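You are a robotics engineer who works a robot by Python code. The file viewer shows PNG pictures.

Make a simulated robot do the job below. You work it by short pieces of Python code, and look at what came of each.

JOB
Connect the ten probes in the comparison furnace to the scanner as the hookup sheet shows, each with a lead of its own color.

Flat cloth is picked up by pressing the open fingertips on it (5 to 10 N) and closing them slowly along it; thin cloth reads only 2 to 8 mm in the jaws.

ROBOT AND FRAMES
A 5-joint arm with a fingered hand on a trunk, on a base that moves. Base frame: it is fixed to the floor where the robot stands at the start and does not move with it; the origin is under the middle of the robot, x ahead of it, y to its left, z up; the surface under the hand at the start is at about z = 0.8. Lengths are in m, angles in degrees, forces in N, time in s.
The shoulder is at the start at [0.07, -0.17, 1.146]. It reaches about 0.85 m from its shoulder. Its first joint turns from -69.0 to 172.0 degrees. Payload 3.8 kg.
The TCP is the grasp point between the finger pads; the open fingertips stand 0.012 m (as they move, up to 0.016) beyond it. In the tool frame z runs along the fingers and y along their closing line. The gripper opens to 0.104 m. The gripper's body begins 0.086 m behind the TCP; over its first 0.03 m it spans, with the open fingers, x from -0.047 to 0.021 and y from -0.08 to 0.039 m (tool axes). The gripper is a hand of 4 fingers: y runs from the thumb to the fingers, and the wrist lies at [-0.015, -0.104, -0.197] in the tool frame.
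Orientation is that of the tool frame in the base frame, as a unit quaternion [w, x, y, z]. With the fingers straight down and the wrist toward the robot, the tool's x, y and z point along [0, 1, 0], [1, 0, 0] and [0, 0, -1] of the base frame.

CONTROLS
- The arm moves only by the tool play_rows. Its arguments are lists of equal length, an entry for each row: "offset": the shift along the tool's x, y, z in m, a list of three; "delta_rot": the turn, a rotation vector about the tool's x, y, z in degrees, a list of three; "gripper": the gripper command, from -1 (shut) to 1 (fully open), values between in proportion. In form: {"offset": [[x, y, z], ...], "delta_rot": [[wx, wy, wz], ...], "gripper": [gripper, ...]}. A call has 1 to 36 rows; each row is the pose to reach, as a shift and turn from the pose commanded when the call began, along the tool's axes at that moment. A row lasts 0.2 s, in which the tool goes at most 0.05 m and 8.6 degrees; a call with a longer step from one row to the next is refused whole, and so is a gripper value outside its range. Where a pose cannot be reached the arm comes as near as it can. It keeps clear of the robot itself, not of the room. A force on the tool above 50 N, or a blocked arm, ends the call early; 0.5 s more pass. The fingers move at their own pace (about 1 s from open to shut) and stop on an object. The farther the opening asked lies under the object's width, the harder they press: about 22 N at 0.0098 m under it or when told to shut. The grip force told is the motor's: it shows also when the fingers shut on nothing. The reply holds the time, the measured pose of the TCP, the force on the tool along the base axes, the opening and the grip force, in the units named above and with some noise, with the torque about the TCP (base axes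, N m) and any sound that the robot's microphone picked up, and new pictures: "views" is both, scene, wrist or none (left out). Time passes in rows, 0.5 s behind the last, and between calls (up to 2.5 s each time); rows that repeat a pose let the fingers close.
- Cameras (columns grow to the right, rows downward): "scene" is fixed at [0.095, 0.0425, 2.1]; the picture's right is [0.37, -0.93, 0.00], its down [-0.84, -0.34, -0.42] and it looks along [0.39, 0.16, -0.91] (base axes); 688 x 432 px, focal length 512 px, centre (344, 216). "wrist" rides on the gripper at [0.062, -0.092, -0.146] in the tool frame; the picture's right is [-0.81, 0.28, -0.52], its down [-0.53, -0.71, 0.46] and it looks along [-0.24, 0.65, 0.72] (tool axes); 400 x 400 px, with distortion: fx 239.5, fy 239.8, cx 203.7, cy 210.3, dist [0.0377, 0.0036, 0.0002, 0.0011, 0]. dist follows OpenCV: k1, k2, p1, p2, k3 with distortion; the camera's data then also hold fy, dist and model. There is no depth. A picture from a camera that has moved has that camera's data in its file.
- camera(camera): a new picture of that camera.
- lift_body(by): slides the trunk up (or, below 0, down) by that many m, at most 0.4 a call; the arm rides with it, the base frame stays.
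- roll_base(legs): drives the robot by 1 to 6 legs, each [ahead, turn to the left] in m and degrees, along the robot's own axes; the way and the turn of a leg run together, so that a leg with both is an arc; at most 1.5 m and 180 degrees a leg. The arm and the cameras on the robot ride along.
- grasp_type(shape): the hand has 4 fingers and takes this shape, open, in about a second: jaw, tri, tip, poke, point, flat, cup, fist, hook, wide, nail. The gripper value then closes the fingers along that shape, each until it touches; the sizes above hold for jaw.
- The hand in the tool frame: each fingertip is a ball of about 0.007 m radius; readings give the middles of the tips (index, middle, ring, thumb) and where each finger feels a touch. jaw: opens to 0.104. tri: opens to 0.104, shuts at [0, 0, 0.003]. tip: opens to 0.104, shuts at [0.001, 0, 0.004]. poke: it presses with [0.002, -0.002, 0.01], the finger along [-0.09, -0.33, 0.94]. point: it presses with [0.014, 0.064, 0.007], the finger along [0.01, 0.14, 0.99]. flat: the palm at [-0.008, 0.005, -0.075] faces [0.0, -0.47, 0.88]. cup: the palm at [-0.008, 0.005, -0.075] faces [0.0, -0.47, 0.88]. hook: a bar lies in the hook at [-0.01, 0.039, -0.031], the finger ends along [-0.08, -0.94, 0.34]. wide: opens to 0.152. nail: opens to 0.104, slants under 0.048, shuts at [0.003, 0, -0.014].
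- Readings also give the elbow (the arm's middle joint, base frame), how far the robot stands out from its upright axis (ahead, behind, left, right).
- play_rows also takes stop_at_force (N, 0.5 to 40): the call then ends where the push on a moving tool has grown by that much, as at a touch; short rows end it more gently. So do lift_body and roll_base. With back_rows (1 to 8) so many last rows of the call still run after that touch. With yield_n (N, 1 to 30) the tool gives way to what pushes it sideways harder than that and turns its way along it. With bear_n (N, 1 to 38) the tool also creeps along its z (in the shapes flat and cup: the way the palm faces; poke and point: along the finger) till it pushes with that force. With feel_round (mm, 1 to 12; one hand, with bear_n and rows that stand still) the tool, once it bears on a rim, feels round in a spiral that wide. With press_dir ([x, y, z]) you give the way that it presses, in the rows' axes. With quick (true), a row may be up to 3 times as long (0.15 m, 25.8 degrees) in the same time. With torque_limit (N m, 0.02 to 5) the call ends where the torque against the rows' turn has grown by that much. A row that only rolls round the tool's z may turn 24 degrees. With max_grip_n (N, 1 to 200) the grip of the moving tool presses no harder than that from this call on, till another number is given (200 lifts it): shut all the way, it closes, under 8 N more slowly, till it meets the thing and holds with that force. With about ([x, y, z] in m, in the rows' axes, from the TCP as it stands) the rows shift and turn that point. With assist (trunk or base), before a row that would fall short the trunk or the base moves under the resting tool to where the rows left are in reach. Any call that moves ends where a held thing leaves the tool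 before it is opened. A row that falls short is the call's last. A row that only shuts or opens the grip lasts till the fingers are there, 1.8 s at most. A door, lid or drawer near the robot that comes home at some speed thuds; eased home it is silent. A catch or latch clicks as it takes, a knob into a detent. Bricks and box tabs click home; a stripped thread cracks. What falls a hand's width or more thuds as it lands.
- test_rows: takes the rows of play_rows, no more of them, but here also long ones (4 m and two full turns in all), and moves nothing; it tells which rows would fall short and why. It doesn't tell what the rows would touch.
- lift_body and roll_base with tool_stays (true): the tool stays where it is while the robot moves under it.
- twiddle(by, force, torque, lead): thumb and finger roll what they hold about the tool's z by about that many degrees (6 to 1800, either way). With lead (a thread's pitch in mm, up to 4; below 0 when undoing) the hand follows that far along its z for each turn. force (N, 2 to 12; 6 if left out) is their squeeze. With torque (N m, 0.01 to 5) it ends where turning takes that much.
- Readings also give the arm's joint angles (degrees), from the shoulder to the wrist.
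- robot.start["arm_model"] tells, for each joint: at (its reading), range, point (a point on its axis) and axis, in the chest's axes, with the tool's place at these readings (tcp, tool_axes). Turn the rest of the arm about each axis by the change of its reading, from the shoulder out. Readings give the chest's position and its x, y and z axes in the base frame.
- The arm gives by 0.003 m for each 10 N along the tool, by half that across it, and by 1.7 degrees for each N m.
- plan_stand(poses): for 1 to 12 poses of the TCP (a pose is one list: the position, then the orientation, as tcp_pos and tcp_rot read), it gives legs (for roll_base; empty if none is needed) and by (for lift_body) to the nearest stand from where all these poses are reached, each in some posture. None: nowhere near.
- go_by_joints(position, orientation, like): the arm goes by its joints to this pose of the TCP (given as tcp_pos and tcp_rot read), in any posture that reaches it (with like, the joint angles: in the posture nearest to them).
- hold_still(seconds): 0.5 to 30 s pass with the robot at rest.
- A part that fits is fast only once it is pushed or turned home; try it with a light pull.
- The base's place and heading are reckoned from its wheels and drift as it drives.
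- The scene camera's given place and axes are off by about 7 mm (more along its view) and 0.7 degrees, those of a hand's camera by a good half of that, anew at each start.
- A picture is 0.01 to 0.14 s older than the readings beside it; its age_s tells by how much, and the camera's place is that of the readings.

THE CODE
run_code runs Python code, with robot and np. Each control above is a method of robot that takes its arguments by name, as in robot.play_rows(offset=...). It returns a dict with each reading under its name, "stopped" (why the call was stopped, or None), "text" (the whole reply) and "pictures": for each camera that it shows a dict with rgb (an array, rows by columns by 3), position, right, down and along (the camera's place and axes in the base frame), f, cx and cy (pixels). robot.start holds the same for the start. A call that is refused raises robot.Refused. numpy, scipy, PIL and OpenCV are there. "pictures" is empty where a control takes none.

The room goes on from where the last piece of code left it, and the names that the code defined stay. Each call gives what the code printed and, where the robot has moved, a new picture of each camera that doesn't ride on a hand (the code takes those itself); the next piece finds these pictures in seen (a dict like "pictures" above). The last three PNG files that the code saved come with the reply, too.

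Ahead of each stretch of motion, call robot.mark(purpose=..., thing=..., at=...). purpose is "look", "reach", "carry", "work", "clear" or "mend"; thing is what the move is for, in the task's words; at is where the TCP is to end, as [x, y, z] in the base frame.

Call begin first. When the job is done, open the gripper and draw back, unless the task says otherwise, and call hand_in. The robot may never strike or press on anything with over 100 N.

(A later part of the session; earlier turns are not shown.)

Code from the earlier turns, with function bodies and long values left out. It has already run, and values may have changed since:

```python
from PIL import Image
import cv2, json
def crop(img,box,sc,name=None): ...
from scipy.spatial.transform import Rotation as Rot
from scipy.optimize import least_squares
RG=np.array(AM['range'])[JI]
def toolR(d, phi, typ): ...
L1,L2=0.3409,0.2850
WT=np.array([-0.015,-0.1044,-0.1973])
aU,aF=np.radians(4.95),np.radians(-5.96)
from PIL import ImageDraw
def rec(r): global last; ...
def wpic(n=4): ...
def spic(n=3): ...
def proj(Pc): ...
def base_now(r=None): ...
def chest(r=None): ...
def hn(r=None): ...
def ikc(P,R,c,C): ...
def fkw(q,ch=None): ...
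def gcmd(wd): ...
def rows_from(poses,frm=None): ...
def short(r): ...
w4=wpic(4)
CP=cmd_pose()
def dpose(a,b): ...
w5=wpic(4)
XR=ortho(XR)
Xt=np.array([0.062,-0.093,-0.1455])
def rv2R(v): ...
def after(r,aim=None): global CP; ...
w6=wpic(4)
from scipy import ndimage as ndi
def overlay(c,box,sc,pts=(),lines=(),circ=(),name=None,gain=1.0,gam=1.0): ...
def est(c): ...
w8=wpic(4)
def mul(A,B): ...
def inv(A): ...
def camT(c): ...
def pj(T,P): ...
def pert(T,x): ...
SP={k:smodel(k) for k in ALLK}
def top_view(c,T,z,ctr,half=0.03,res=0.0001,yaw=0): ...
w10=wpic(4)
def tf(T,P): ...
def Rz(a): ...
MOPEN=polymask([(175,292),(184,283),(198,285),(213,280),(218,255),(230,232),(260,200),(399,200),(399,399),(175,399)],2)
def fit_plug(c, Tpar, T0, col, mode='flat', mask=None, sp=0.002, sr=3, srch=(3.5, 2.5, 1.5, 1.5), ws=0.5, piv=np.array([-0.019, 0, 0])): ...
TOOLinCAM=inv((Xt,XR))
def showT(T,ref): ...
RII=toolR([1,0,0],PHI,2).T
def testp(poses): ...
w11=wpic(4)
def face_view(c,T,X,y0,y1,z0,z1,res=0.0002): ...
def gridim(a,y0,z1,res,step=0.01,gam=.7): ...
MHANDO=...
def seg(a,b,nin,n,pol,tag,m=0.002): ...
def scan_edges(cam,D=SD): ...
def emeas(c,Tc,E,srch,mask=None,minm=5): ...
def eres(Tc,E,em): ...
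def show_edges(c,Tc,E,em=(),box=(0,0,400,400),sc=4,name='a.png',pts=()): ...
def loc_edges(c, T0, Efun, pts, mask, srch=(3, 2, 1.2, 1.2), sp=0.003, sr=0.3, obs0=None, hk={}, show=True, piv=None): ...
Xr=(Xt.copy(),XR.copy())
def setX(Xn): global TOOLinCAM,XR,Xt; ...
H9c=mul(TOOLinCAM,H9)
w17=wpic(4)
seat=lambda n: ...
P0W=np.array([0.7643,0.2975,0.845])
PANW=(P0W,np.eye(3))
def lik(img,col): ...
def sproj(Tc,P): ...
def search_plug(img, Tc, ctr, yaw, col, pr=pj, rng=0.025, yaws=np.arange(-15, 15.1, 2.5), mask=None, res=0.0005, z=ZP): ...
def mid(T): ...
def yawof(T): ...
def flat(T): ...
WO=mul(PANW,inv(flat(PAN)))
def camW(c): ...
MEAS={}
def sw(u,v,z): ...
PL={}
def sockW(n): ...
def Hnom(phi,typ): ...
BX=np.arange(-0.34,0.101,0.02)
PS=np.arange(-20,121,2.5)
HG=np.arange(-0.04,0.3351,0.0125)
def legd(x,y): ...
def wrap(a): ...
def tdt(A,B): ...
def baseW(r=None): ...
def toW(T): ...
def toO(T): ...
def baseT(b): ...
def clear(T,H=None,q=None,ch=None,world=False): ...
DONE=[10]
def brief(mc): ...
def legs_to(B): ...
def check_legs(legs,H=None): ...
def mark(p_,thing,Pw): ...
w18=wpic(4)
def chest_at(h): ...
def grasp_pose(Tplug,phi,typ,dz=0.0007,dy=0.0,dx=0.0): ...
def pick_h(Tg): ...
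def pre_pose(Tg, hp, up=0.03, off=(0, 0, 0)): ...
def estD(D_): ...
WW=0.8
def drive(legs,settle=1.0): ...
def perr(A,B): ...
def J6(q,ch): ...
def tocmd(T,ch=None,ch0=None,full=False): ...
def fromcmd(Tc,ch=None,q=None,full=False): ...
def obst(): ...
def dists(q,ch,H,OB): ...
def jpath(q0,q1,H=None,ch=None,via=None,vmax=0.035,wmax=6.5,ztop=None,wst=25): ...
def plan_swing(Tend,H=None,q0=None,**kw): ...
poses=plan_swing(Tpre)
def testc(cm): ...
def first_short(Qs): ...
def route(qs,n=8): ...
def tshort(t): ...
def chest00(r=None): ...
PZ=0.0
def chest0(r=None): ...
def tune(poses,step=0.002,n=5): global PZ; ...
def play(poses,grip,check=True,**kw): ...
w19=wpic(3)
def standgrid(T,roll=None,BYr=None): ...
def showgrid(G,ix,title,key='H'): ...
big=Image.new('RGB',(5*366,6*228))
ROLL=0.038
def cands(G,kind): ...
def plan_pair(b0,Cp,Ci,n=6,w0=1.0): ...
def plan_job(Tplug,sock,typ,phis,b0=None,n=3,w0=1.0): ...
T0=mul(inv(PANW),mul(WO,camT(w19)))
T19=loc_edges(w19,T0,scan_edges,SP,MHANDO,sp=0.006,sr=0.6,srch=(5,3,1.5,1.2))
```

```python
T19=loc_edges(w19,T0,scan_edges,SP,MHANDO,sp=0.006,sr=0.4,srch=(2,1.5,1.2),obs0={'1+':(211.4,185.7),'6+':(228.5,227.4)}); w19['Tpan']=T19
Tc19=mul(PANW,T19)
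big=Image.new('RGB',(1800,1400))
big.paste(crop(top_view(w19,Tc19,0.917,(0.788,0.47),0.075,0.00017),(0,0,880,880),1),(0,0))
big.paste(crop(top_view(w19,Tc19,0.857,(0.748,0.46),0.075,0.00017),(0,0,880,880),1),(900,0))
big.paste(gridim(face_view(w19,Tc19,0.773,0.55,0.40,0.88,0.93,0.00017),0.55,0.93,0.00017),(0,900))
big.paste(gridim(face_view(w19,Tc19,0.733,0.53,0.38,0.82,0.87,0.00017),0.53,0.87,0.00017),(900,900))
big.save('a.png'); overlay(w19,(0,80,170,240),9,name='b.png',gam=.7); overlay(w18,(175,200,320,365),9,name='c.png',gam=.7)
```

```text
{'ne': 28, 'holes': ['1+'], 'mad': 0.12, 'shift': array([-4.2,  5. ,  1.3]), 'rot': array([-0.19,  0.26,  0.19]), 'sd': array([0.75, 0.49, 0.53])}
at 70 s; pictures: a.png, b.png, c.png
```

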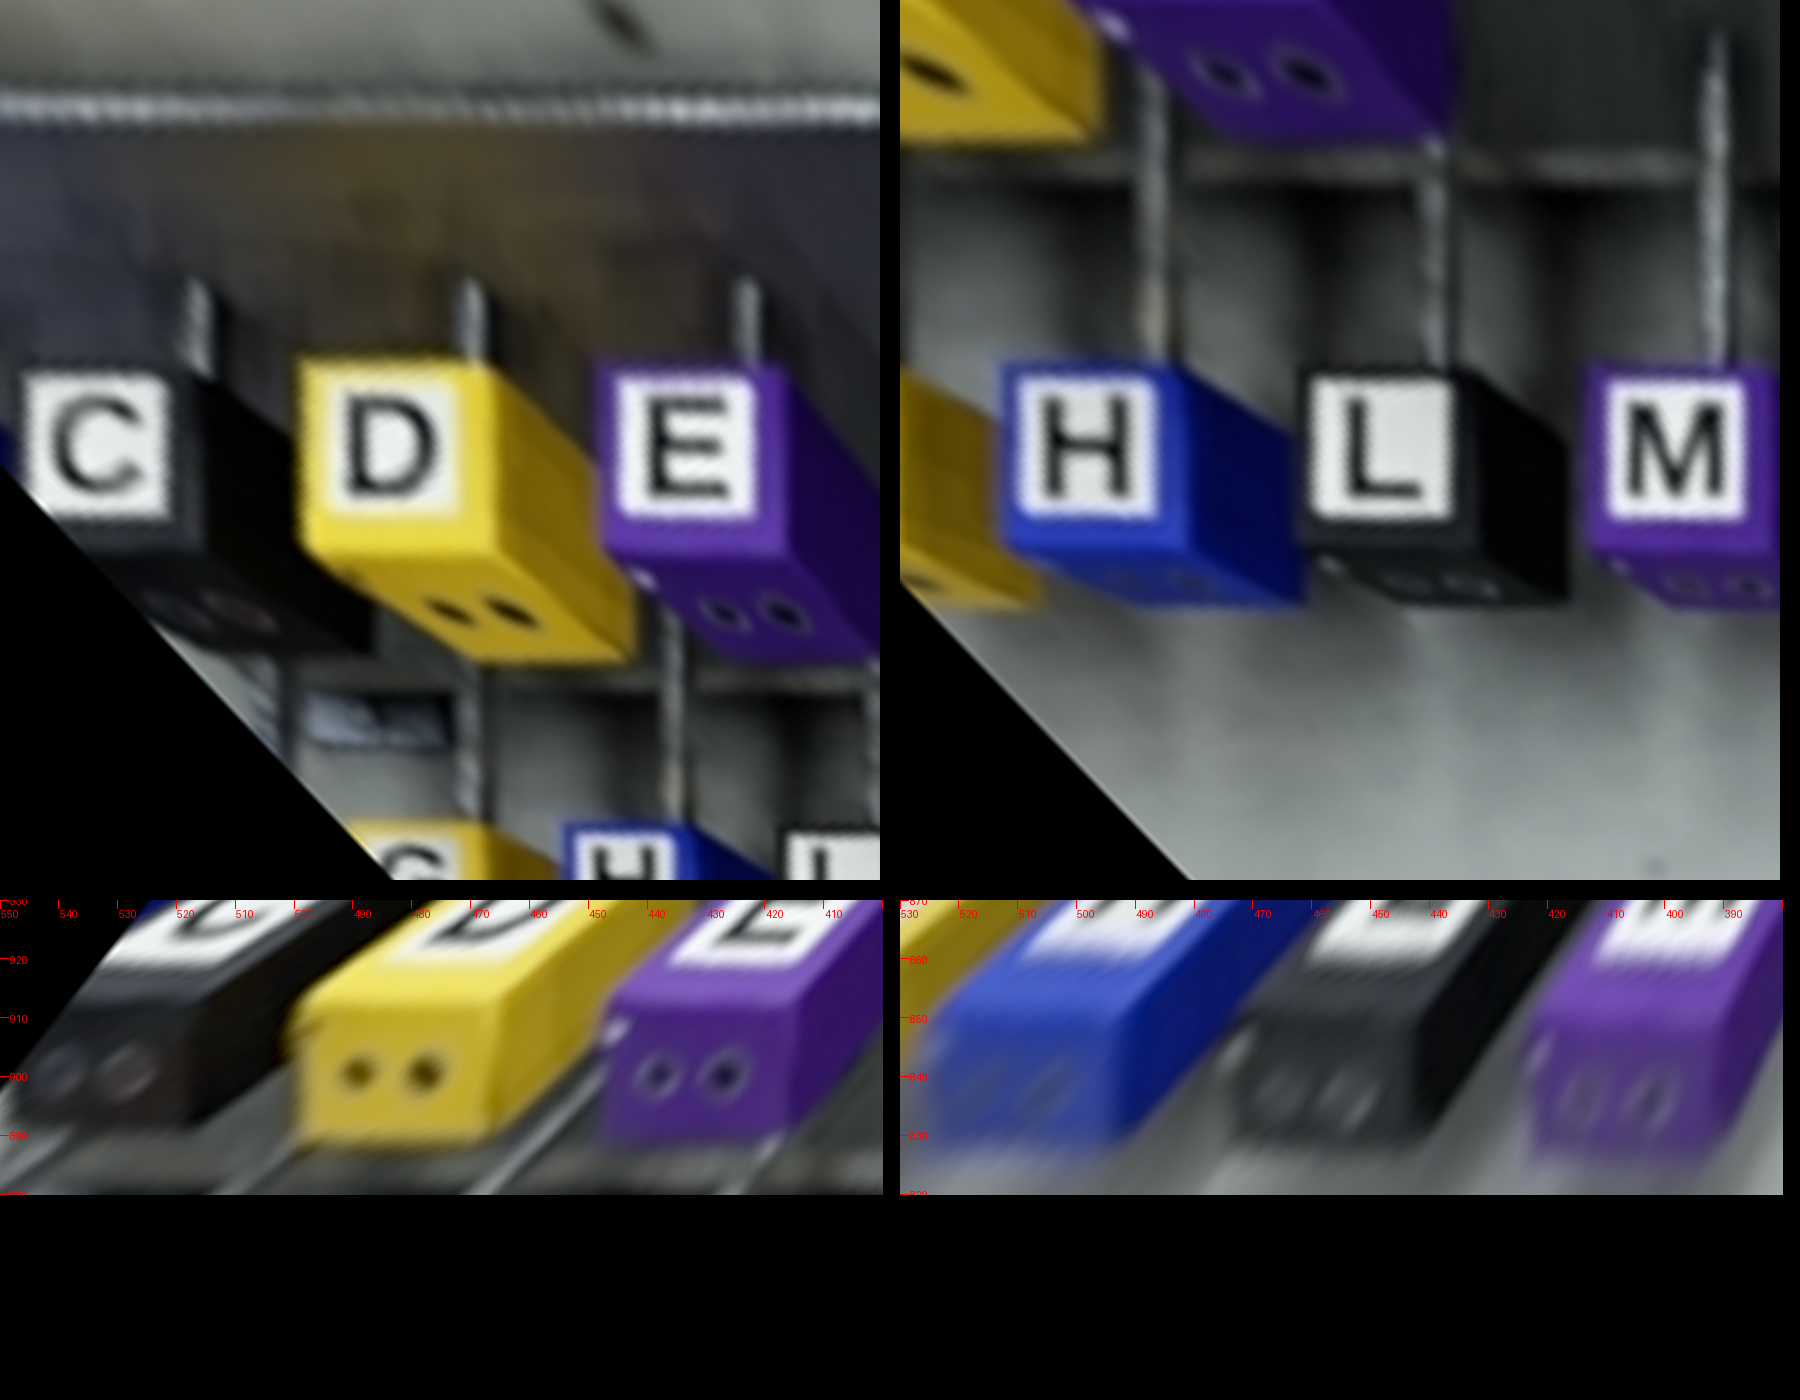

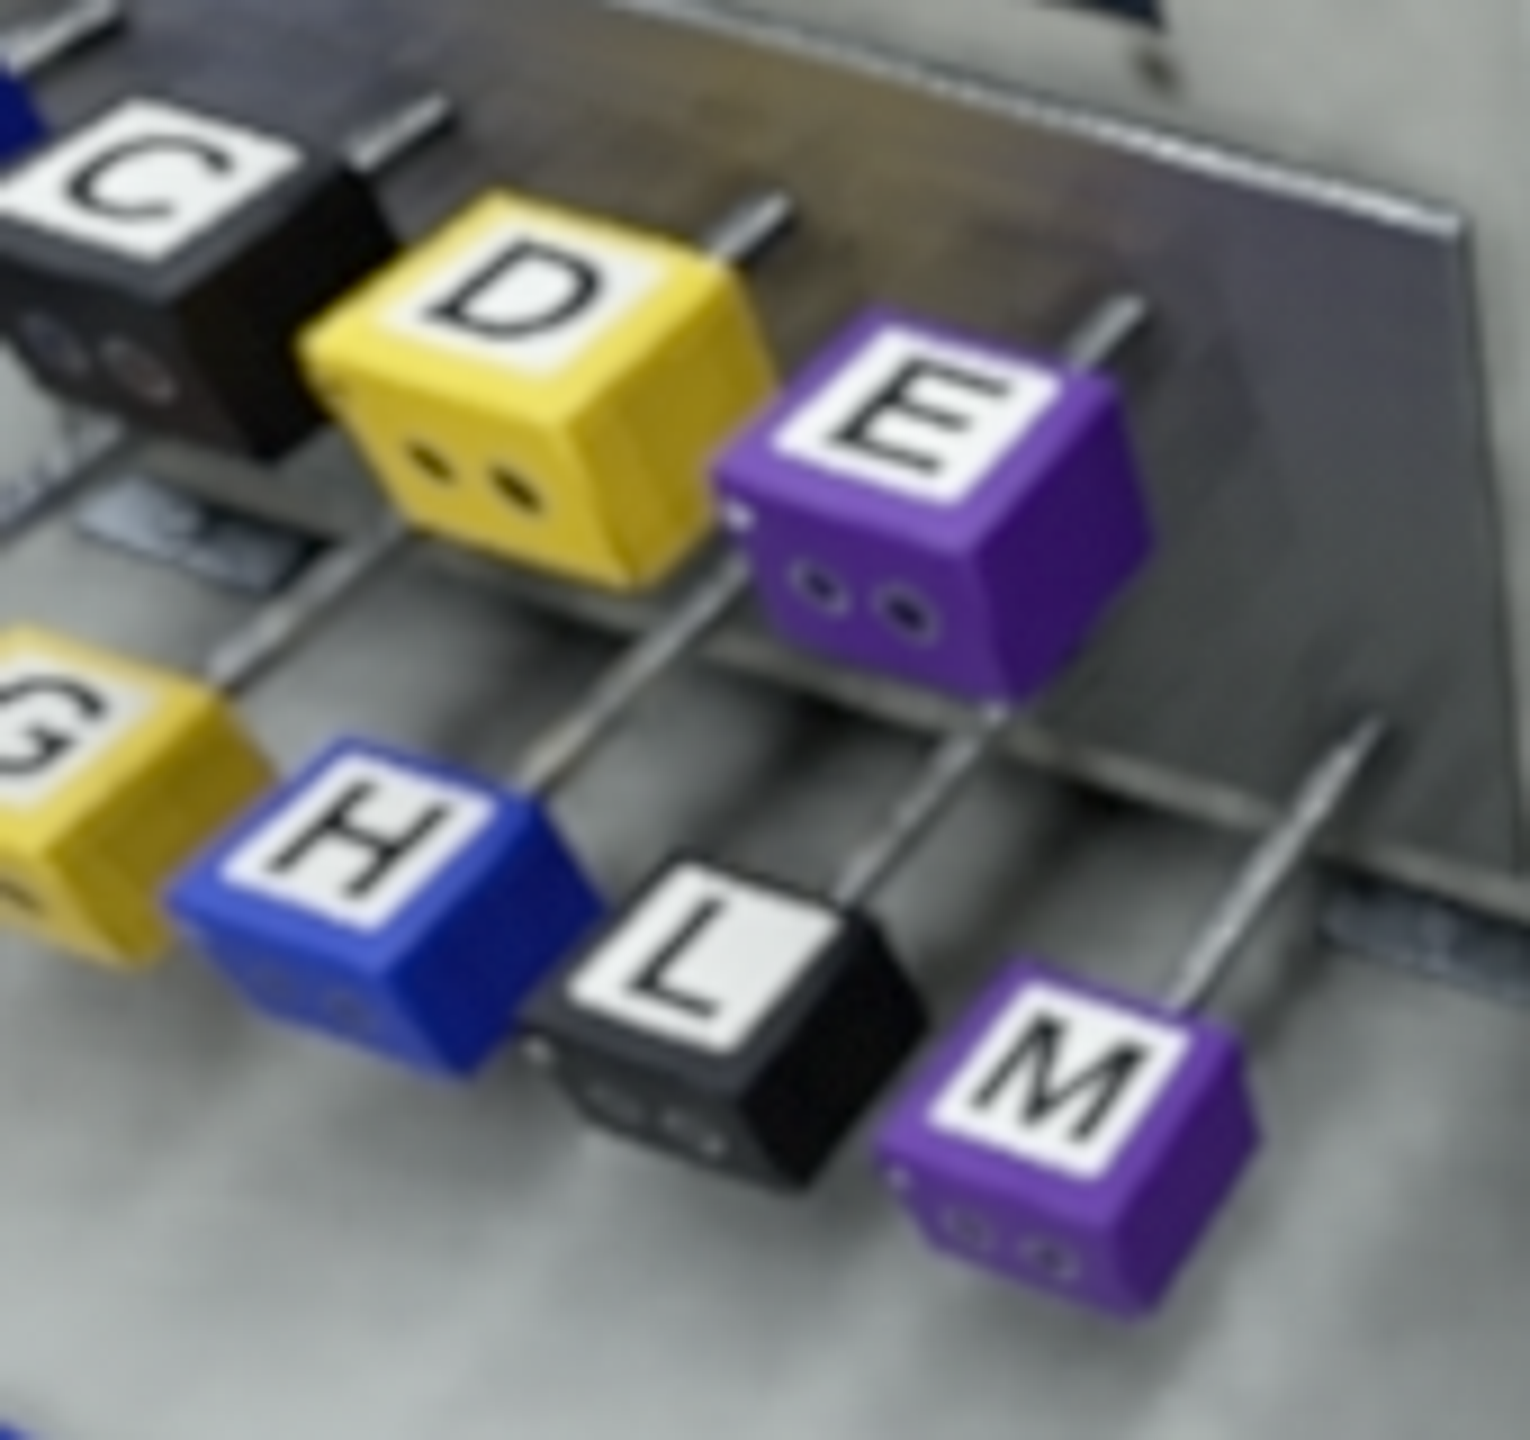

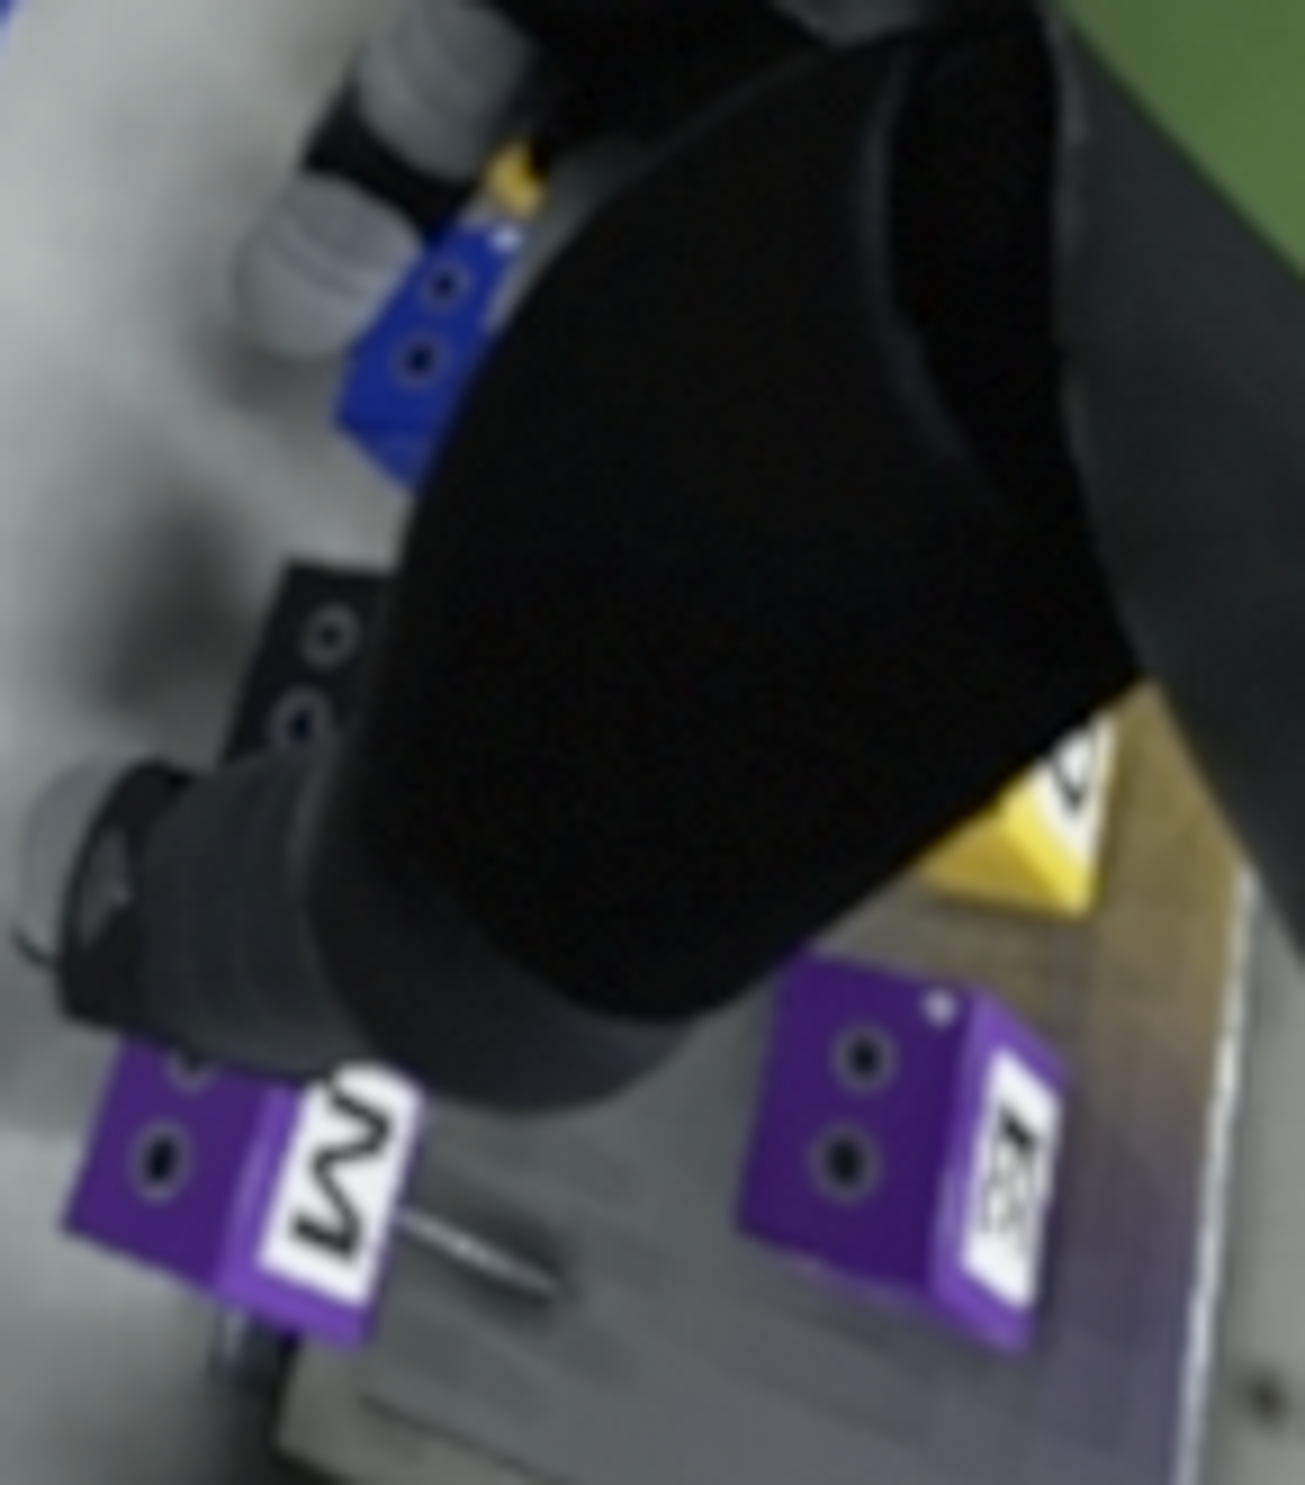

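```python
FD=dict(XU=0.769,dX=0.04,Y0=0.628,a0=0.006,a1=0.030,lw=0.012,hh=0.012,hw=0.016,hl=0.032)
NAMES='ABCDEFGHLM'
def prb(D=FD): return {k:np.array([D['XU']-(0 if i<5 else D['dX']),D['Y0']-.05*(i%5)-(0 if i<5 else .025),0.905 if i<5 else 0.845]) for i,k in enumerate(NAMES)}
def hidden(cam,P,boxes,own):
    d=cam-P; out=np.zeros(len(P),bool)
    for k,(lo,hi) in boxes.items():
        if k==own: continue
        with np.errstate(divide='ignore',invalid='ignore'):
            t0,t1=(lo-P)/d,(hi-P)/d
        tn,tx=np.minimum(t0,t1).max(1),np.maximum(t0,t1).min(1); out|=(tx>np.maximum(tn,0))&(tn<1)
    return out
def furn_edges(cam,D=FD,vis=None):
    E=[]; Pb=prb(D); g_=0.0015
    boxes={k:(P+[-g_,-D['hw']-g_,-D['hh']-g_],P+[D['hl']+g_,D['hw']+g_,D['hh']+g_]) for k,P in Pb.items()}
    boxes.update({'p%s'%k:(Pb[k]+[-.048,-.0145,-.008],Pb[k]+[0,.0145,.008]) for k in DONE if k in Pb})
    for k,P in Pb.items():
        z=P[2]+D['hh']; x0,x1,y0,y1=P[0]+D['a0'],P[0]+D['a1'],P[1]-D['lw'],P[1]+D['lw']; Ek=[]
        if (cam[2]-z)/np.linalg.norm(cam-P)>0.2:
            Ek+=seg([x0,y0,z],[x0,y1,z],[1,0,0],4,0,k+'f',.003)+seg([x1,y0,z],[x1,y1,z],[-1,0,0],4,0,k+'b',.003)+seg([x0,y0,z],[x1,y0,z],[0,1,0],4,0,k+'r',.003)+seg([x0,y1,z],[x1,y1,z],[0,-1,0],4,0,k+'l',.003)
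        ctr=P+[D['hl']/2,0,0]; hs=np.array([D['hl']/2,D['hw'],D['hh']]); r=0.001
        for ax in range(3):
            o1,o2=[i for i in range(3) if i!=ax]
            for s1 in(-1,1):
                for s2 in(-1,1):
                    if (s1*(cam-ctr)[o1]>hs[o1])==(s2*(cam-ctr)[o2]>hs[o2]): continue
                    if (ax==1 and s1==1 and s2==1): continue
                    e=np.eye(3)[ax]; c_=ctr.copy(); c_[o1]+=s1*(hs[o1]-r); c_[o2]+=s2*(hs[o2]-r); nn=np.cross(c_-cam,e); nn/=np.linalg.norm(nn); nn*=np.sign(nn@(c_-ctr)); c_=c_+r*nn
                    Ek+=seg(c_-e*hs[ax],c_+e*hs[ax],-nn,3,0,k+'S',.005)
        E+=Ek
        if vis is None: hd=hidden(cam,np.array([e[0] for e in Ek]),boxes,k); E[len(E)-len(Ek):]=[e for e,h_ in zip(Ek,hd) if not h_]
    return E
def fholes(D=FD): return {k+s_:P+[0,y,0] for k,P in prb(D).items() for s_,y in(('+',.00555),('-',-.00555))}
f9=lambda x_,y_,b:((x_+.5)/9-.5+b[0],(y_+.5)/9-.5+b[1])
h19={'D+':f9(428,462,(0,80)),'D-':f9(515,490,(0,80)),'E+':f9(820,585,(0,80)),'E-':f9(906,611,(0,80)),'M+':f9(968,1229,(0,80)),'M-':f9(1047,1257,(0,80)),'C-':f9(138,368,(0,80))}
h18={'H+':f9(445,286,(175,200)),'H-':f9(419,357,(175,200)),'L+':f9(331,633,(175,200)),'M-':f9(160,1161,(175,200)),'E+':f9(863,1057,(175,200)),'E-':f9(843,1161,(175,200))}
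T18=loc_edges(w18,mul(WO,camT(w18)),furn_edges,fholes(),MHANDO,sp=0.006,sr=0.4,srch=(2,1.5,1.2),obs0=h18)
T19f=loc_edges(w19,Tc19,furn_edges,fholes(),MHANDO,sp=0.001,sr=0.2,srch=(2,1.5,1.2),obs0=h19)
keys=list(FD); xf=np.array([FD[k] for k in keys]); Ts=[T18,T19f]; cs=[w18,w19]; hs_=[h18,h19]
y=np.r_[xf,np.zeros(12)]
for it in range(3):
    D=dict(zip(keys,y[:9])); Tk=[pert(T,y[9+6*i:15+6*i]) for i,T in enumerate(Ts)]; ms=[]
    for c,T in zip(cs,Tk):
        Ea=furn_edges(T[0],D,vis=1); Ev=furn_edges(T[0],D); idx=[next(j for j,a in enumerate(Ea) if np.allclose(a[0],e[0])) for e in Ev]
        ms.append([(idx[m[0]],)+m[1:] for m in emeas(c,T,Ev,1.5,MHANDO)])
    def f_(y):
        D=dict(zip(keys,y[:9])); e=[]
        for i in range(2):
            T=pert(Ts[i],y[9+6*i:15+6*i]); fh=fholes(D); e+=[eres(T,furn_edges(Tk[i][0],D,vis=1),ms[i])/.25,(pj(T,[fh[k] for k in hs_[i]])-np.array(list(hs_[i].values()))).ravel()/.2]
            if i==1: d_=dpose(T,Tc19); e+=[(T[0]-Tc19[0])/.0005,Rot.from_matrix(T[1]@Tc19[1].T).as_rotvec()/.003]
        return np.concatenate(e)
    S=least_squares(f_,y,x_scale=1e-3,loss='cauchy',f_scale=1.5,max_nfev=8); y=S.x; print(np.median(np.abs(S.fun)).round(2),dict(zip(keys,(y[:9]*1000).round(2).tolist())))
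FD.update(zip(keys,y[:9])); PRB=prb()
T19f=loc_edges(w19,Tc19,furn_edges,fholes(),MHANDO,sp=0.001,sr=0.2,srch=(2,1.5,1.2))
show_edges(w19,T19f,w19['em'][0],w19['em'][1],box=(0,80,170,240),sc=9,pts=pj(T19f,list(fholes().values())))
```

```text
{'ne': 60, 'holes': ['E+', 'E-', 'M-'], 'mad': 0.2, 'shift': array([-7.2,  4.3,  3.2]), 'rot': array([-0.47,  1.32, -0.16]), 'sd': array([0.38, 0.38, 0.65])}
{'ne': 172, 'holes': ['D+', 'D-', 'E-'], 'mad': 0.26, 'shift': array([ 0.3, -0.3,  0.4]), 'rot': array([-0.06,  0.1 ,  0.15]), 'sd': array([0.34, 0.18, 0.38])}
0.46 {'XU': 768.44, 'dX': 40.13, 'Y0': 628.25, 'a0': 5.7, 'a1': 29.04, 'lw': 11.53, 'hh': 12.01, 'hw': 15.89, 'hl': 31.86}
0.46 {'XU': 767.32, 'dX': 40.09, 'Y0': 628.69, 'a0': 5.67, 'a1': 28.92, 'lw': 11.52, 'hh': 12.01, 'hw': 15.84, 'hl': 31.74}
0.46 {'XU': 767.24, 'dX': 40.09, 'Y0': 628.71, 'a0': 5.68, 'a1': 28.92, 'lw': 11.51, 'hh': 12.02, 'hw': 15.84, 'hl': 31.73}
{'ne': 171, 'holes': ['D+', 'D-', 'E-'], 'mad': 0.09, 'shift': array([-1.1,  0.5, -0.1]), 'rot': array([0.04, 0.33, 0.28]), 'sd': array([0.3 , 0.15, 0.34])}
at 70 s; pictures: a.png
```

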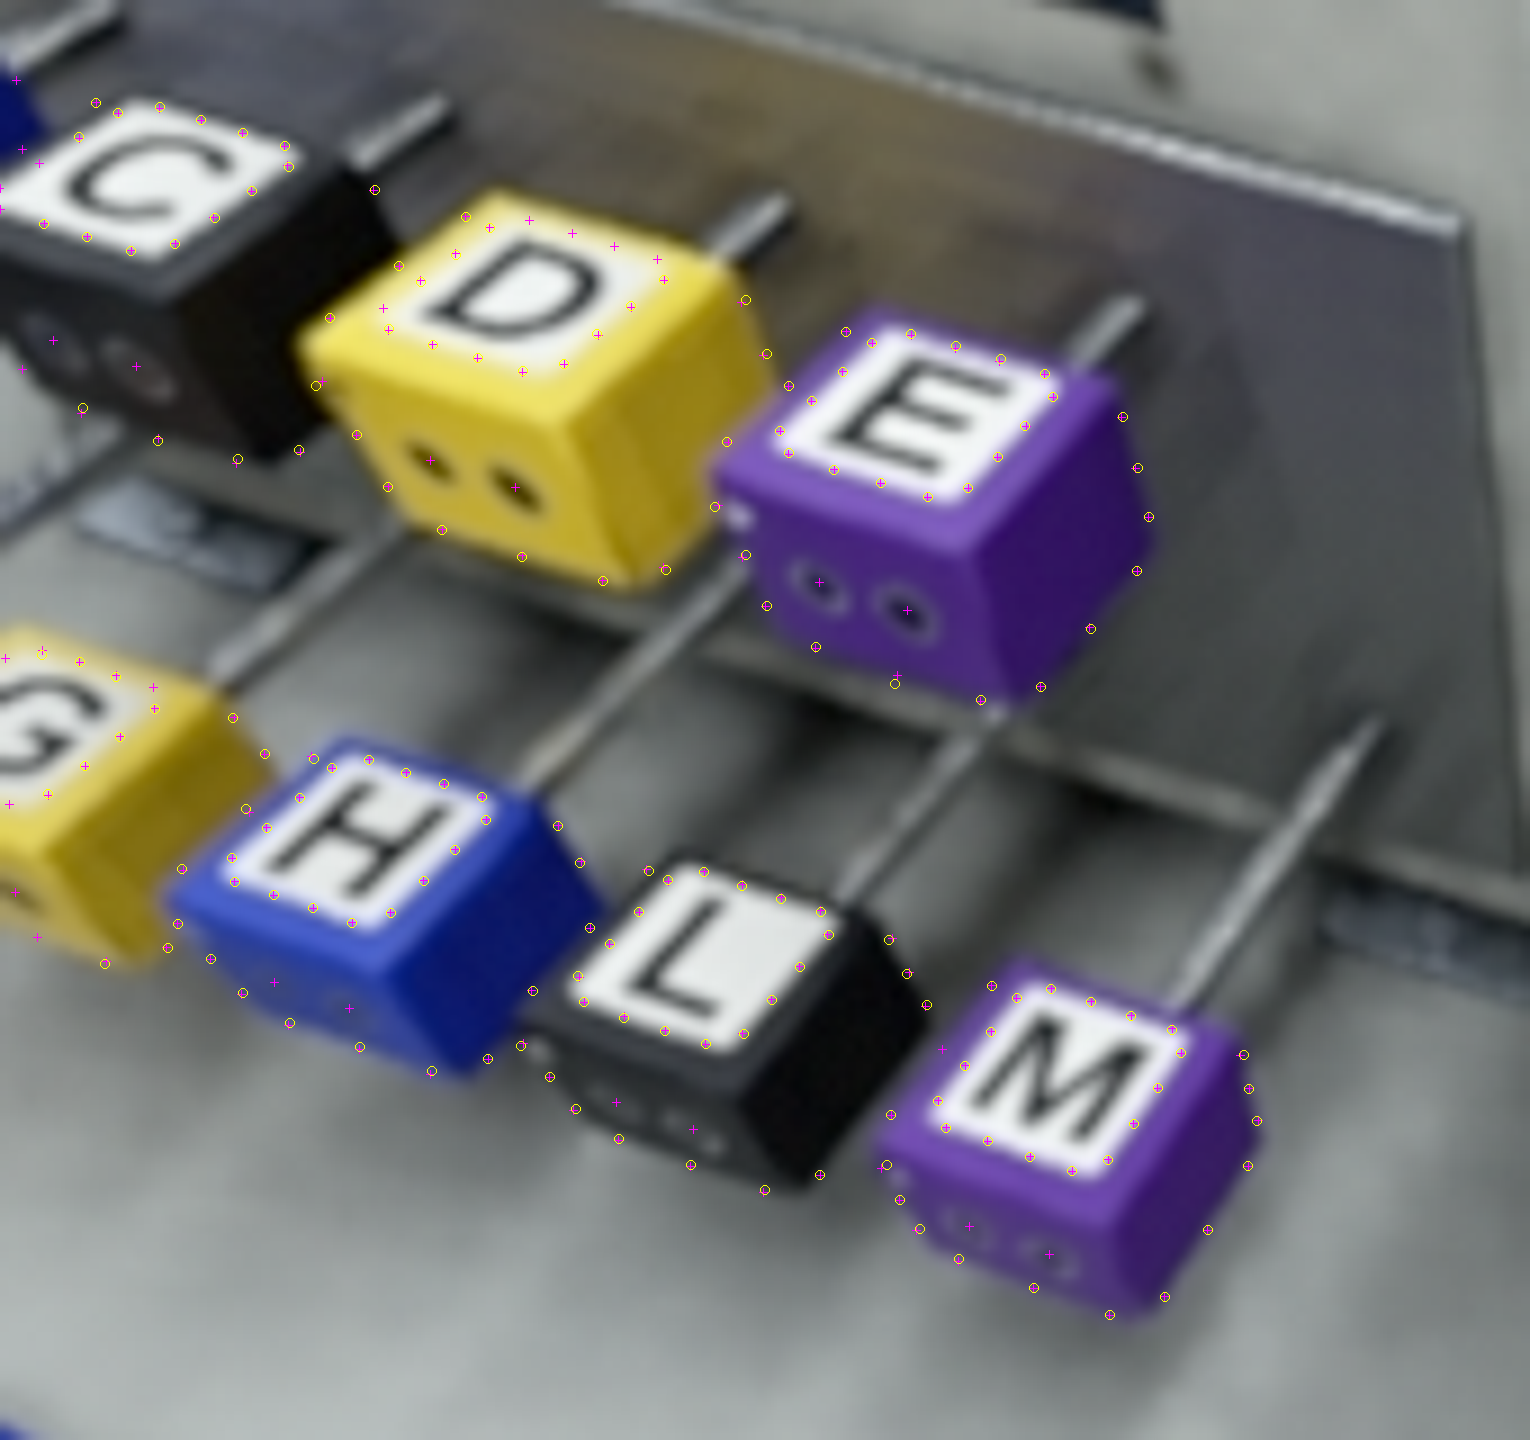

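```python
def world_edges(cam):
    E=[(e[0]+P0W,)+tuple(e[1:]) for e in scan_edges(cam-P0W)]
    bx_={k:(sockW(k)[0]+[-.048,-.0145,-.008],sockW(k)[0]+[0,.0145,.008]) for k in DONE}
    if bx_:
        hd=hidden(cam,np.array([e[0] for e in E]),bx_,None); E=[e for e,h_ in zip(E,hd) if not h_]
    return E+furn_edges(cam)
def world_holes():
    o={k:P+P0W for k,P in SP.items() if int(k[:-1]) not in DONE}; o.update({k:P for k,P in fholes().items() if k[0] in 'ADG' and k[0] not in DONE}); return o
def coarse(c,T0,mask,rng=0.014,step=0.001):
    E=world_edges(T0[0]); P=np.array([e[0] for e in E]); Pc=(P-T0[0])@T0[1]; uv=proj(Pc); ok=(Pc[:,2]>.05)&(uv>5).all(1)&(uv<394).all(1); ok[ok]=~mask[uv[ok,1].astype(int),uv[ok,0].astype(int)]
    if ok.sum()<15: return T0,0
    P=P[ok]; uv=uv[ok]; E=[e for e,o_ in zip(E,ok) if o_]; tg=pj(T0,P+1e-4*np.array([e[1] for e in E]))-uv; tg/=np.linalg.norm(tg,axis=1)[:,None]; nr=np.c_[-tg[:,1],tg[:,0]]
    nr*=np.sign(((pj(T0,P+1e-4*np.array([e[2] for e in E]))-uv)*nr).sum(1))[:,None]; pol=np.array([e[3] for e in E])
    img=cv2.GaussianBlur(np.asarray(c['rgb'],np.float32),(0,0),.8); gx=cv2.Sobel(img,-1,1,0)/8*~mask[...,None]; gy=cv2.Sobel(img,-1,0,1)/8*~mask[...,None]; best=(-1,)
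    for dx in np.arange(-rng,rng+1e-9,step):
        for dy in np.arange(-rng,rng+1e-9,step):
            u=np.clip(np.round(pj((T0[0]+[dx,dy,0],T0[1]),P)).astype(int),0,399); g_=gx[u[:,1],u[:,0]]*nr[:,:1]+gy[u[:,1],u[:,0]]*nr[:,1:]
            sc=np.clip(np.where(pol==0,np.linalg.norm(g_,axis=1)/1.5,g_.mean(1)*pol),0,18).mean()-(dx*dx+dy*dy)*2000
            if sc>best[0]: best=(sc,dx,dy)
    return (T0[0]+[best[1],best[2],0],T0[1]),best[0]
def locate(c,mask=None,fresh=False,update=True,rng=0.014):
    global WO
    mask=MHANDO if mask is None else mask; Tp=mul(WO,camT(c)); T0=Tp
    if fresh: T0,sc=coarse(c,Tp,mask,rng); print('coarse',((T0[0]-Tp[0])*1000).round(0),round(sc,1))
    T=loc_edges(c,T0,world_edges,world_holes(),mask,sp=0.002 if fresh else 0.001,sr=0.4 if fresh else 0.2,srch=(2.5,1.5,1.2)); c['Tw']=T
    if update:
        a=mul(T,TOOLinCAM); b=est(c); Ry=Rz(np.degrees(Rot.from_matrix(a[1]@b[1].T).as_rotvec()[2])); t=a[0]-Ry@b[0]; print('  z off %.4f'%t[2],'WO change at hand',((a[0]-tf(WO,b[0]))*1000).round(1),'yaw %.2f'%(yawof((0,Ry))-yawof(WO))); WO=(np.array([t[0],t[1],0]),Ry)
    return T
T=locate(w19,fresh=True); print(baseW())
Ty,sc=search_plug(w19['rgb'],T,mid(MEAS['y1L']),90,'y',mask=MHANDO); Ty,i_=fit_plug(w19,inv(T),Ty,'y',mask=MOPEN,srch=(2.5,1.5,1.5)); print(mid(Ty),yawof(Ty),i_); PL['y1L']=Ty
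for qq in ([-42,62,100,-25,115],[-40,60,105,-28,115]):
    T=fkw(np.array(qq,float)); print(toW(T)[0],np.linalg.norm(toW(T)[0][:2]-baseW()[:2]),np.linalg.norm(tocmd(T)[0]-T[0]))
poses=plan_swing(fkw(np.array([-42,62,100,-25,115.])))
```

```text
coarse [-7.  5.  0.] 14.2
{'ne': 186, 'holes': ['D+', 'D-'], 'mad': 0.16, 'shift': array([ 1.5, -0. ,  1.7]), 'rot': array([-0.13,  0.62,  0.47]), 'sd': array([0.33, 0.17, 0.38])}
  z off 0.0023 WO change at hand [-5.5  5.   1.7] yaw 0.47
[ 0.0466  0.5836 45.6575]
[0.7166 0.301  0.8064] 90.37796835777138 {'n': 42, 'ns': 2, 'rms': 0.38, 'sd': array([0.0001, 0.0001, 0.0088]), 'x': array([-0.0016, -0.0016, -0.037 ])}
[0.6441 0.4744 0.9092] 0.6073971668209859 0.012035133744124864
[0.6334 0.5122 0.9261] 0.5911651104671597 0.008185629631852659
rows 8 q0 [-48.  69.  61.  23. 119.] q1 [-42.  62. 100. -25. 115.] qmin [-49.  62.  63. -25. 115.] qmax [-42.  71. 100.  21. 119.] clear {'scan': (0.018, 3, 0), 'probeU': (0.056, 2, 3), 'probeL': (0.049, 0, 3)}
  path [[0.688, 0.304, 0.904], [0.685, 0.324, 0.902], [0.678, 0.355, 0.9], [0.671, 0.385, 0.9], [0.663, 0.415, 0.901], [0.654, 0.445, 0.903], [0.647, 0.465, 0.907], [0.644, 0.474, 0.909], [0.644, 0.474, 0.909]]
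   every row is in reach
at 70 s; pictures: scene
```

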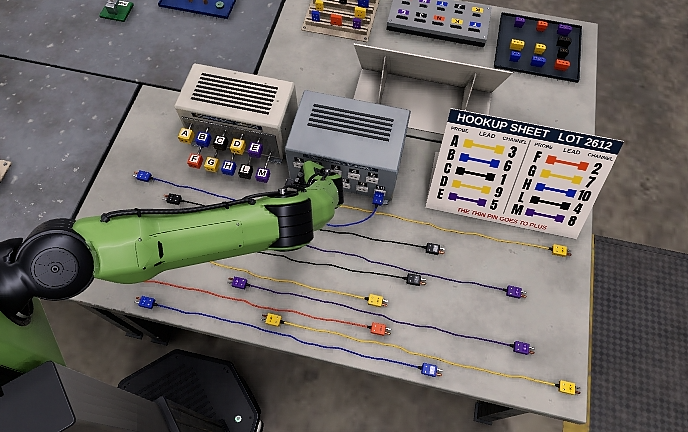

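```python
GROUPS=[[(c,mul(PANW,c['Tpan'])) for c in (w4,w5,w6,w8,w10,w11,w17)],[(w19,w19['Tw'])]]
def handeye(groups):
    X0=Xr; TT=[[est(c) for c,_ in g_] for g_ in groups]; P0=[flat(mul(mul(T[0],(Xt,XR)),inv(g_[0][1]))) for g_,T in zip(groups,TT)]
    def f(y):
        X_=(X0[0]+y[:3],rv2R(y[3:6])@X0[1]); e=[]
        for j,g_ in enumerate(groups):
            z=y[7+3*j:10+3*j]; Pn=(np.r_[P0[j][0][:2]+z[:2],y[6]],Rz(np.degrees(z[2]))@P0[j][1])
            for (c,Tc),Tt_ in zip(g_,TT[j]):
                A=mul(mul(Pn,Tc),inv(X_)); e+=list((A[0]-Tt_[0])/.0006)+list(Rot.from_matrix(A[1]@Tt_[1].T).as_rotvec()/.002)
        return np.r_[e,y[:3]/.004,y[3:6]/.008,y[6]/.002]
    S=least_squares(f,np.zeros(7+3*len(groups)),x_scale=1e-3,loss='soft_l1',f_scale=2); y=S.x
    print('dX',y[:3]*1000,np.degrees(y[3:6]),'z %.4f'%y[6],'sd',np.sqrt(np.diag(np.linalg.inv(S.jac.T@S.jac)))[:3]*1000,'rms %.2f'%S.fun.std())
    return (X0[0]+y[:3],rv2R(y[3:6])@X0[1]),y[6]
Xn2,zo=handeye(GROUPS)
print(*showT(mul(Xn2,H9c),RII))
mark('mend','stand for the left plug of the far yellow lead',mid(PL['y1L']))
r=play(poses,gcmd(0.038))
legs=legs_to([0.065,0.435,49]); check_legs(legs)
```

```text
dX [0.1073 4.2651 2.7296] [ 0.1462 -0.177   0.4933] z -0.0024 sd [0.6757 0.4388 1.2368] rms 0.61
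tips [-0.0288 -0.0007  0.0295] mid [-0.0009 -0.0002  0.0101] rot(roll,pitch,yaw) [ 0.3  -0.17 -0.8 ]
{'clock': 71.9, 'grip_width': 0.0389, 'finger_force': 0.2, 'wrist_force': [0.6, -0.1, 0.2], 'ft_torque': [-0.03, 0.0, 0.0]} tcp [0.651  0.4664 0.91  ] q [-41.9  62.2  99.5 -24.3 115.4] h0.273
    joints allow a turn about the tool's z of : [0.0, 0.0]
    stops so far : 1
  real [0.6494 0.4668 0.9091] tilt [ 0.0267 -0.0258] res0 -0.08 err [ 0.0007 -0.001  -0.0001] [ 0.25 -0.05 -0.08]
legs [[0.0, 51.404], [-0.15, 0.0], [0.0, -48.061]] end [ 0.065  0.435 49.   ] hand [[0.65, 0.47, 0.91], [0.51, 0.98, 0.91], [0.52, 0.84, 0.91], [0.67, 0.36, 0.91]] leg dist 0.367 max bx 0.065
  clear {'scan': (0.042, 3), 'probeU': (0.048, 2), 'probeL': (0.054, 0)}
at 72 s; pictures: scene
```

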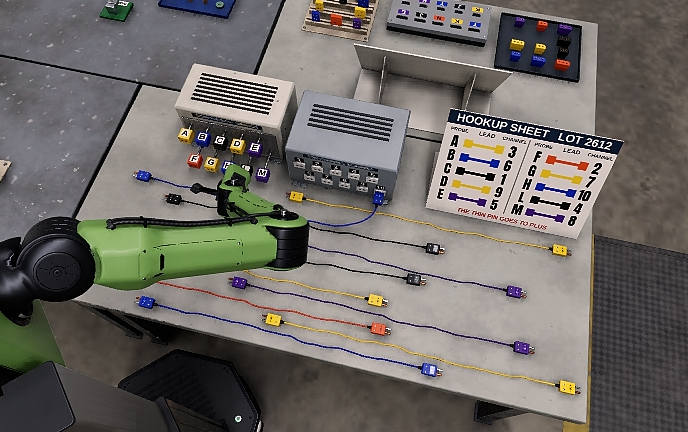

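```python
setX(Xn2); ZO=-zo; WO=(np.array([WO[0][0],WO[0][1],ZO]),WO[1])
def Hnom(phi,typ):
    R=toolR([1,0,0],phi,typ).T; return R@np.array([0.006+0.019,0,-0.0081]),R
def locate(c,mask=None,fresh=False,update=True,rng=0.014):
    global WO
    mask=MHANDO if mask is None else mask; Tp=mul(WO,camT(c)); T0=Tp
    if fresh: T0,sc=coarse(c,Tp,mask,rng); print('coarse',((T0[0]-Tp[0])*1000).round(0),round(sc,1))
    T=loc_edges(c,T0,world_edges,world_holes(),mask,sp=0.002 if fresh else 0.001,sr=0.4 if fresh else 0.2,srch=(2.5,1.5,1.2)); c['Tw']=T
    if update:
        a=mul(T,TOOLinCAM); b=est(c); Ry=Rz(np.degrees(Rot.from_matrix(a[1]@b[1].T).as_rotvec()[2])); t=a[0]-Ry@b[0]; print('  WO change at hand',((a[0]-tf(WO,b[0]))*1000).round(1),'yaw %.2f'%(yawof((0,Ry))-yawof(WO))); WO=(np.array([t[0],t[1],ZO]),Ry)
    return T
locate(w19); print(baseW())
legs=legs_to([0.065,0.435,49]); r=drive(legs)
w20=wpic(3); locate(w20,fresh=True); print(baseW())
for phi in (22,26,30):
    Tg=grasp_pose(PL['y1L'],phi,1,dy=0.004,dz=0.001); sol=pick_h(Tg); print(phi,sol,brief(clear(Tg)))
    if sol:
        hp=sol[0][0]; print('  gap',np.linalg.norm(tocmd(Tg,chest_at(hp),(chest0()[0]+[0,0,hp-hn()],chest0()[1]))[0]-Tg[0]))
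crop(w20['rgb'],(0,0,400,400),3,'a.png')
```

```text
{'ne': 200, 'holes': ['1+', 'D+', 'D-'], 'mad': 0.18, 'shift': array([ 1. , -2.6,  1.2]), 'rot': array([-0.1 ,  0.26,  0.49]), 'sd': array([0.32, 0.11, 0.3 ])}
  WO change at hand [ 1.  -2.6  1.2] yaw 0.49
[ 0.0451  0.5755 46.1459]
{'clock': 78.0, 'grip_width': 0.0389, 'finger_force': 0.1, 'wrist_force': [0.1, -0.6, 0.4], 'ft_torque': [0.0, -0.02, 0.0]} tcp [0.6702 0.3489 0.9102] q [-42.3  62.8  98.2 -22.7 116.2] h0.273
    stops so far : 1
  real [0.672  0.3447 0.9113] tilt [ 0.0227 -0.0202] res0 -0.74
  base [ 0.0669  0.4335 48.0459] roll 0.0304 pitch 0.0002 q [-42.7  63.4  98.3 -22.7 116.8]
coarse [0. 3. 0.] 16.0
{'ne': 253, 'holes': ['D+', 'D-', 'G+', 'G-'], 'mad': 0.13, 'shift': array([0.5, 0.8, 0.2]), 'rot': array([-0.12,  0.18, -0.06]), 'sd': array([0.25, 0.12, 0.21])}
  WO change at hand [0.5 3.8 0.2] yaw -0.06
[ 0.0675  0.4379 47.9822]
22 [(np.float64(0.183), array([-42.6,  66.3,  85.4, -12.3, 114.1]))] {'table': (0.004, 1), 'scan': (0.001, 2)}
  gap 0.0144276866615371
26 [(np.float64(0.191), array([-40.2,  63. ,  81.2,  -6.2, 112.8]))] {'table': (0.004, 1), 'scan': (0.001, 2)}
  gap 0.015830645078748498
30 [(np.float64(0.197), array([-38. ,  60.3,  77. ,  -0. , 112. ]))] {'table': (0.004, 1), 'scan': (0.001, 2)}
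  gap 0.017222268862583278
at 79 s; pictures: scene, a.png
```

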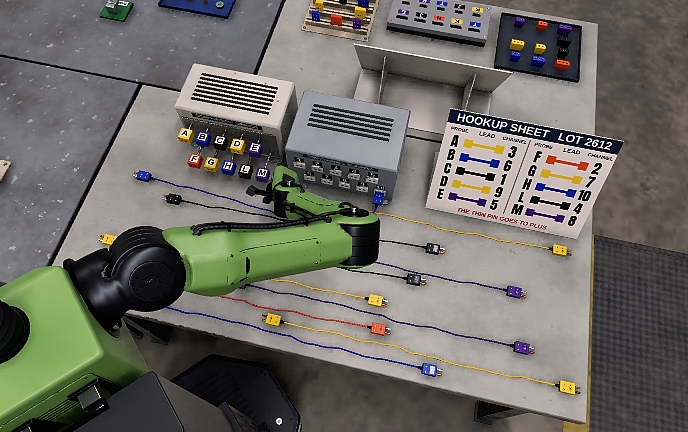

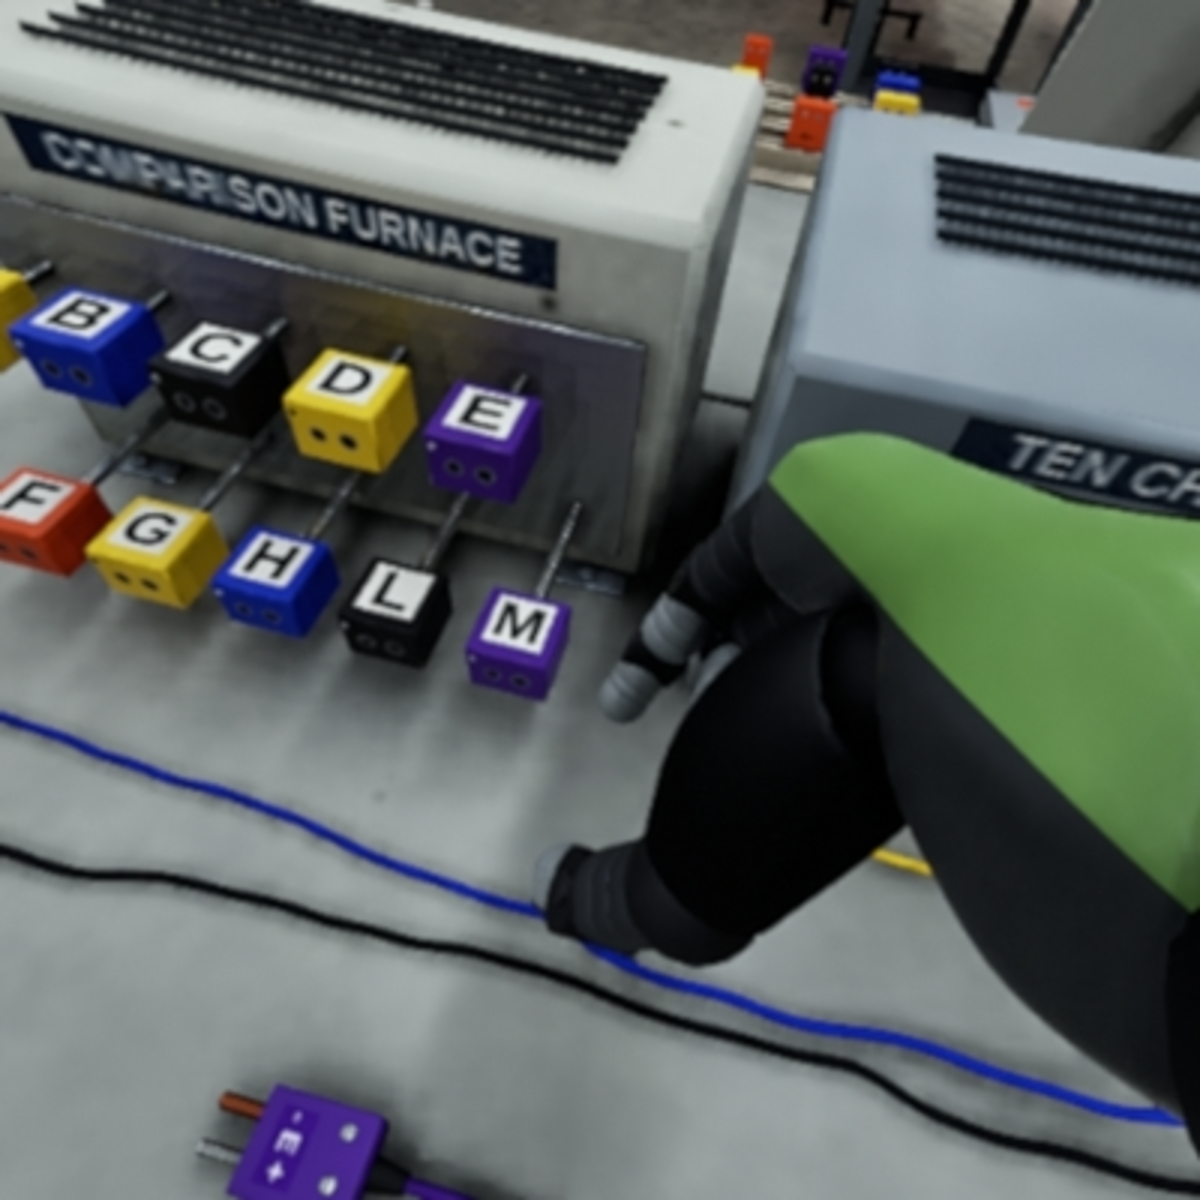

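```python
import inspect, time
s=spic(4)
print(type(s), s.keys() if isinstance(s,dict) else s.shape)
img=s['rgb'] if isinstance(s,dict) else s
crop(img,(150,40,560,330),3,'scene.png')
w=wpic(4)
crop(w['rgb'],(0,0,400,400),2,'wrist.png')
print(last['text'])
```

```text
<class 'numpy.ndarray'> (432, 688, 3)
clock: 79.0
tcp_pos: [0.6089, 0.4458, 0.9128]
tcp_rot: [-0.19, 0.649, 0.724, 0.133]
wrist_force: [0.4, 0.1, 0.2]
mean force: [0.1, 0.03, 0.01]
ft_torque: [0.0, 0.02, -0.03]
grip_width: 0.0389
finger_force: 0.0
shape: tip
fingertips: [[0.0001, 0.0262, 0.0035], [-0.009, -0.0025, -0.0476], [-0.0246, -0.0074, -0.055], [-0.0003, -0.026, 0.0026]]
joint angles: [-42.7, 63.4, 0.0, 98.3, 0.0, -22.7, 116.8]
elbow: [0.3948, 0.1652, 1.2874]
trunk travel left (down, up): [-0.871, 0.069]
robot x, y, heading: [0.0044, 0.4373, 56.8]
stands out: [0.372, 0.272, 0.309, 0.583]
chest position: [0.0388, 0.4114, 1.422]
chest axes: [[0.5469, 0.8372, -0.0002], [-0.8368, 0.5466, 0.0304], [0.0256, -0.0165, 0.9995]]
stops so far: 1
at 79 s; pictures: scene.png, wrist.png
```

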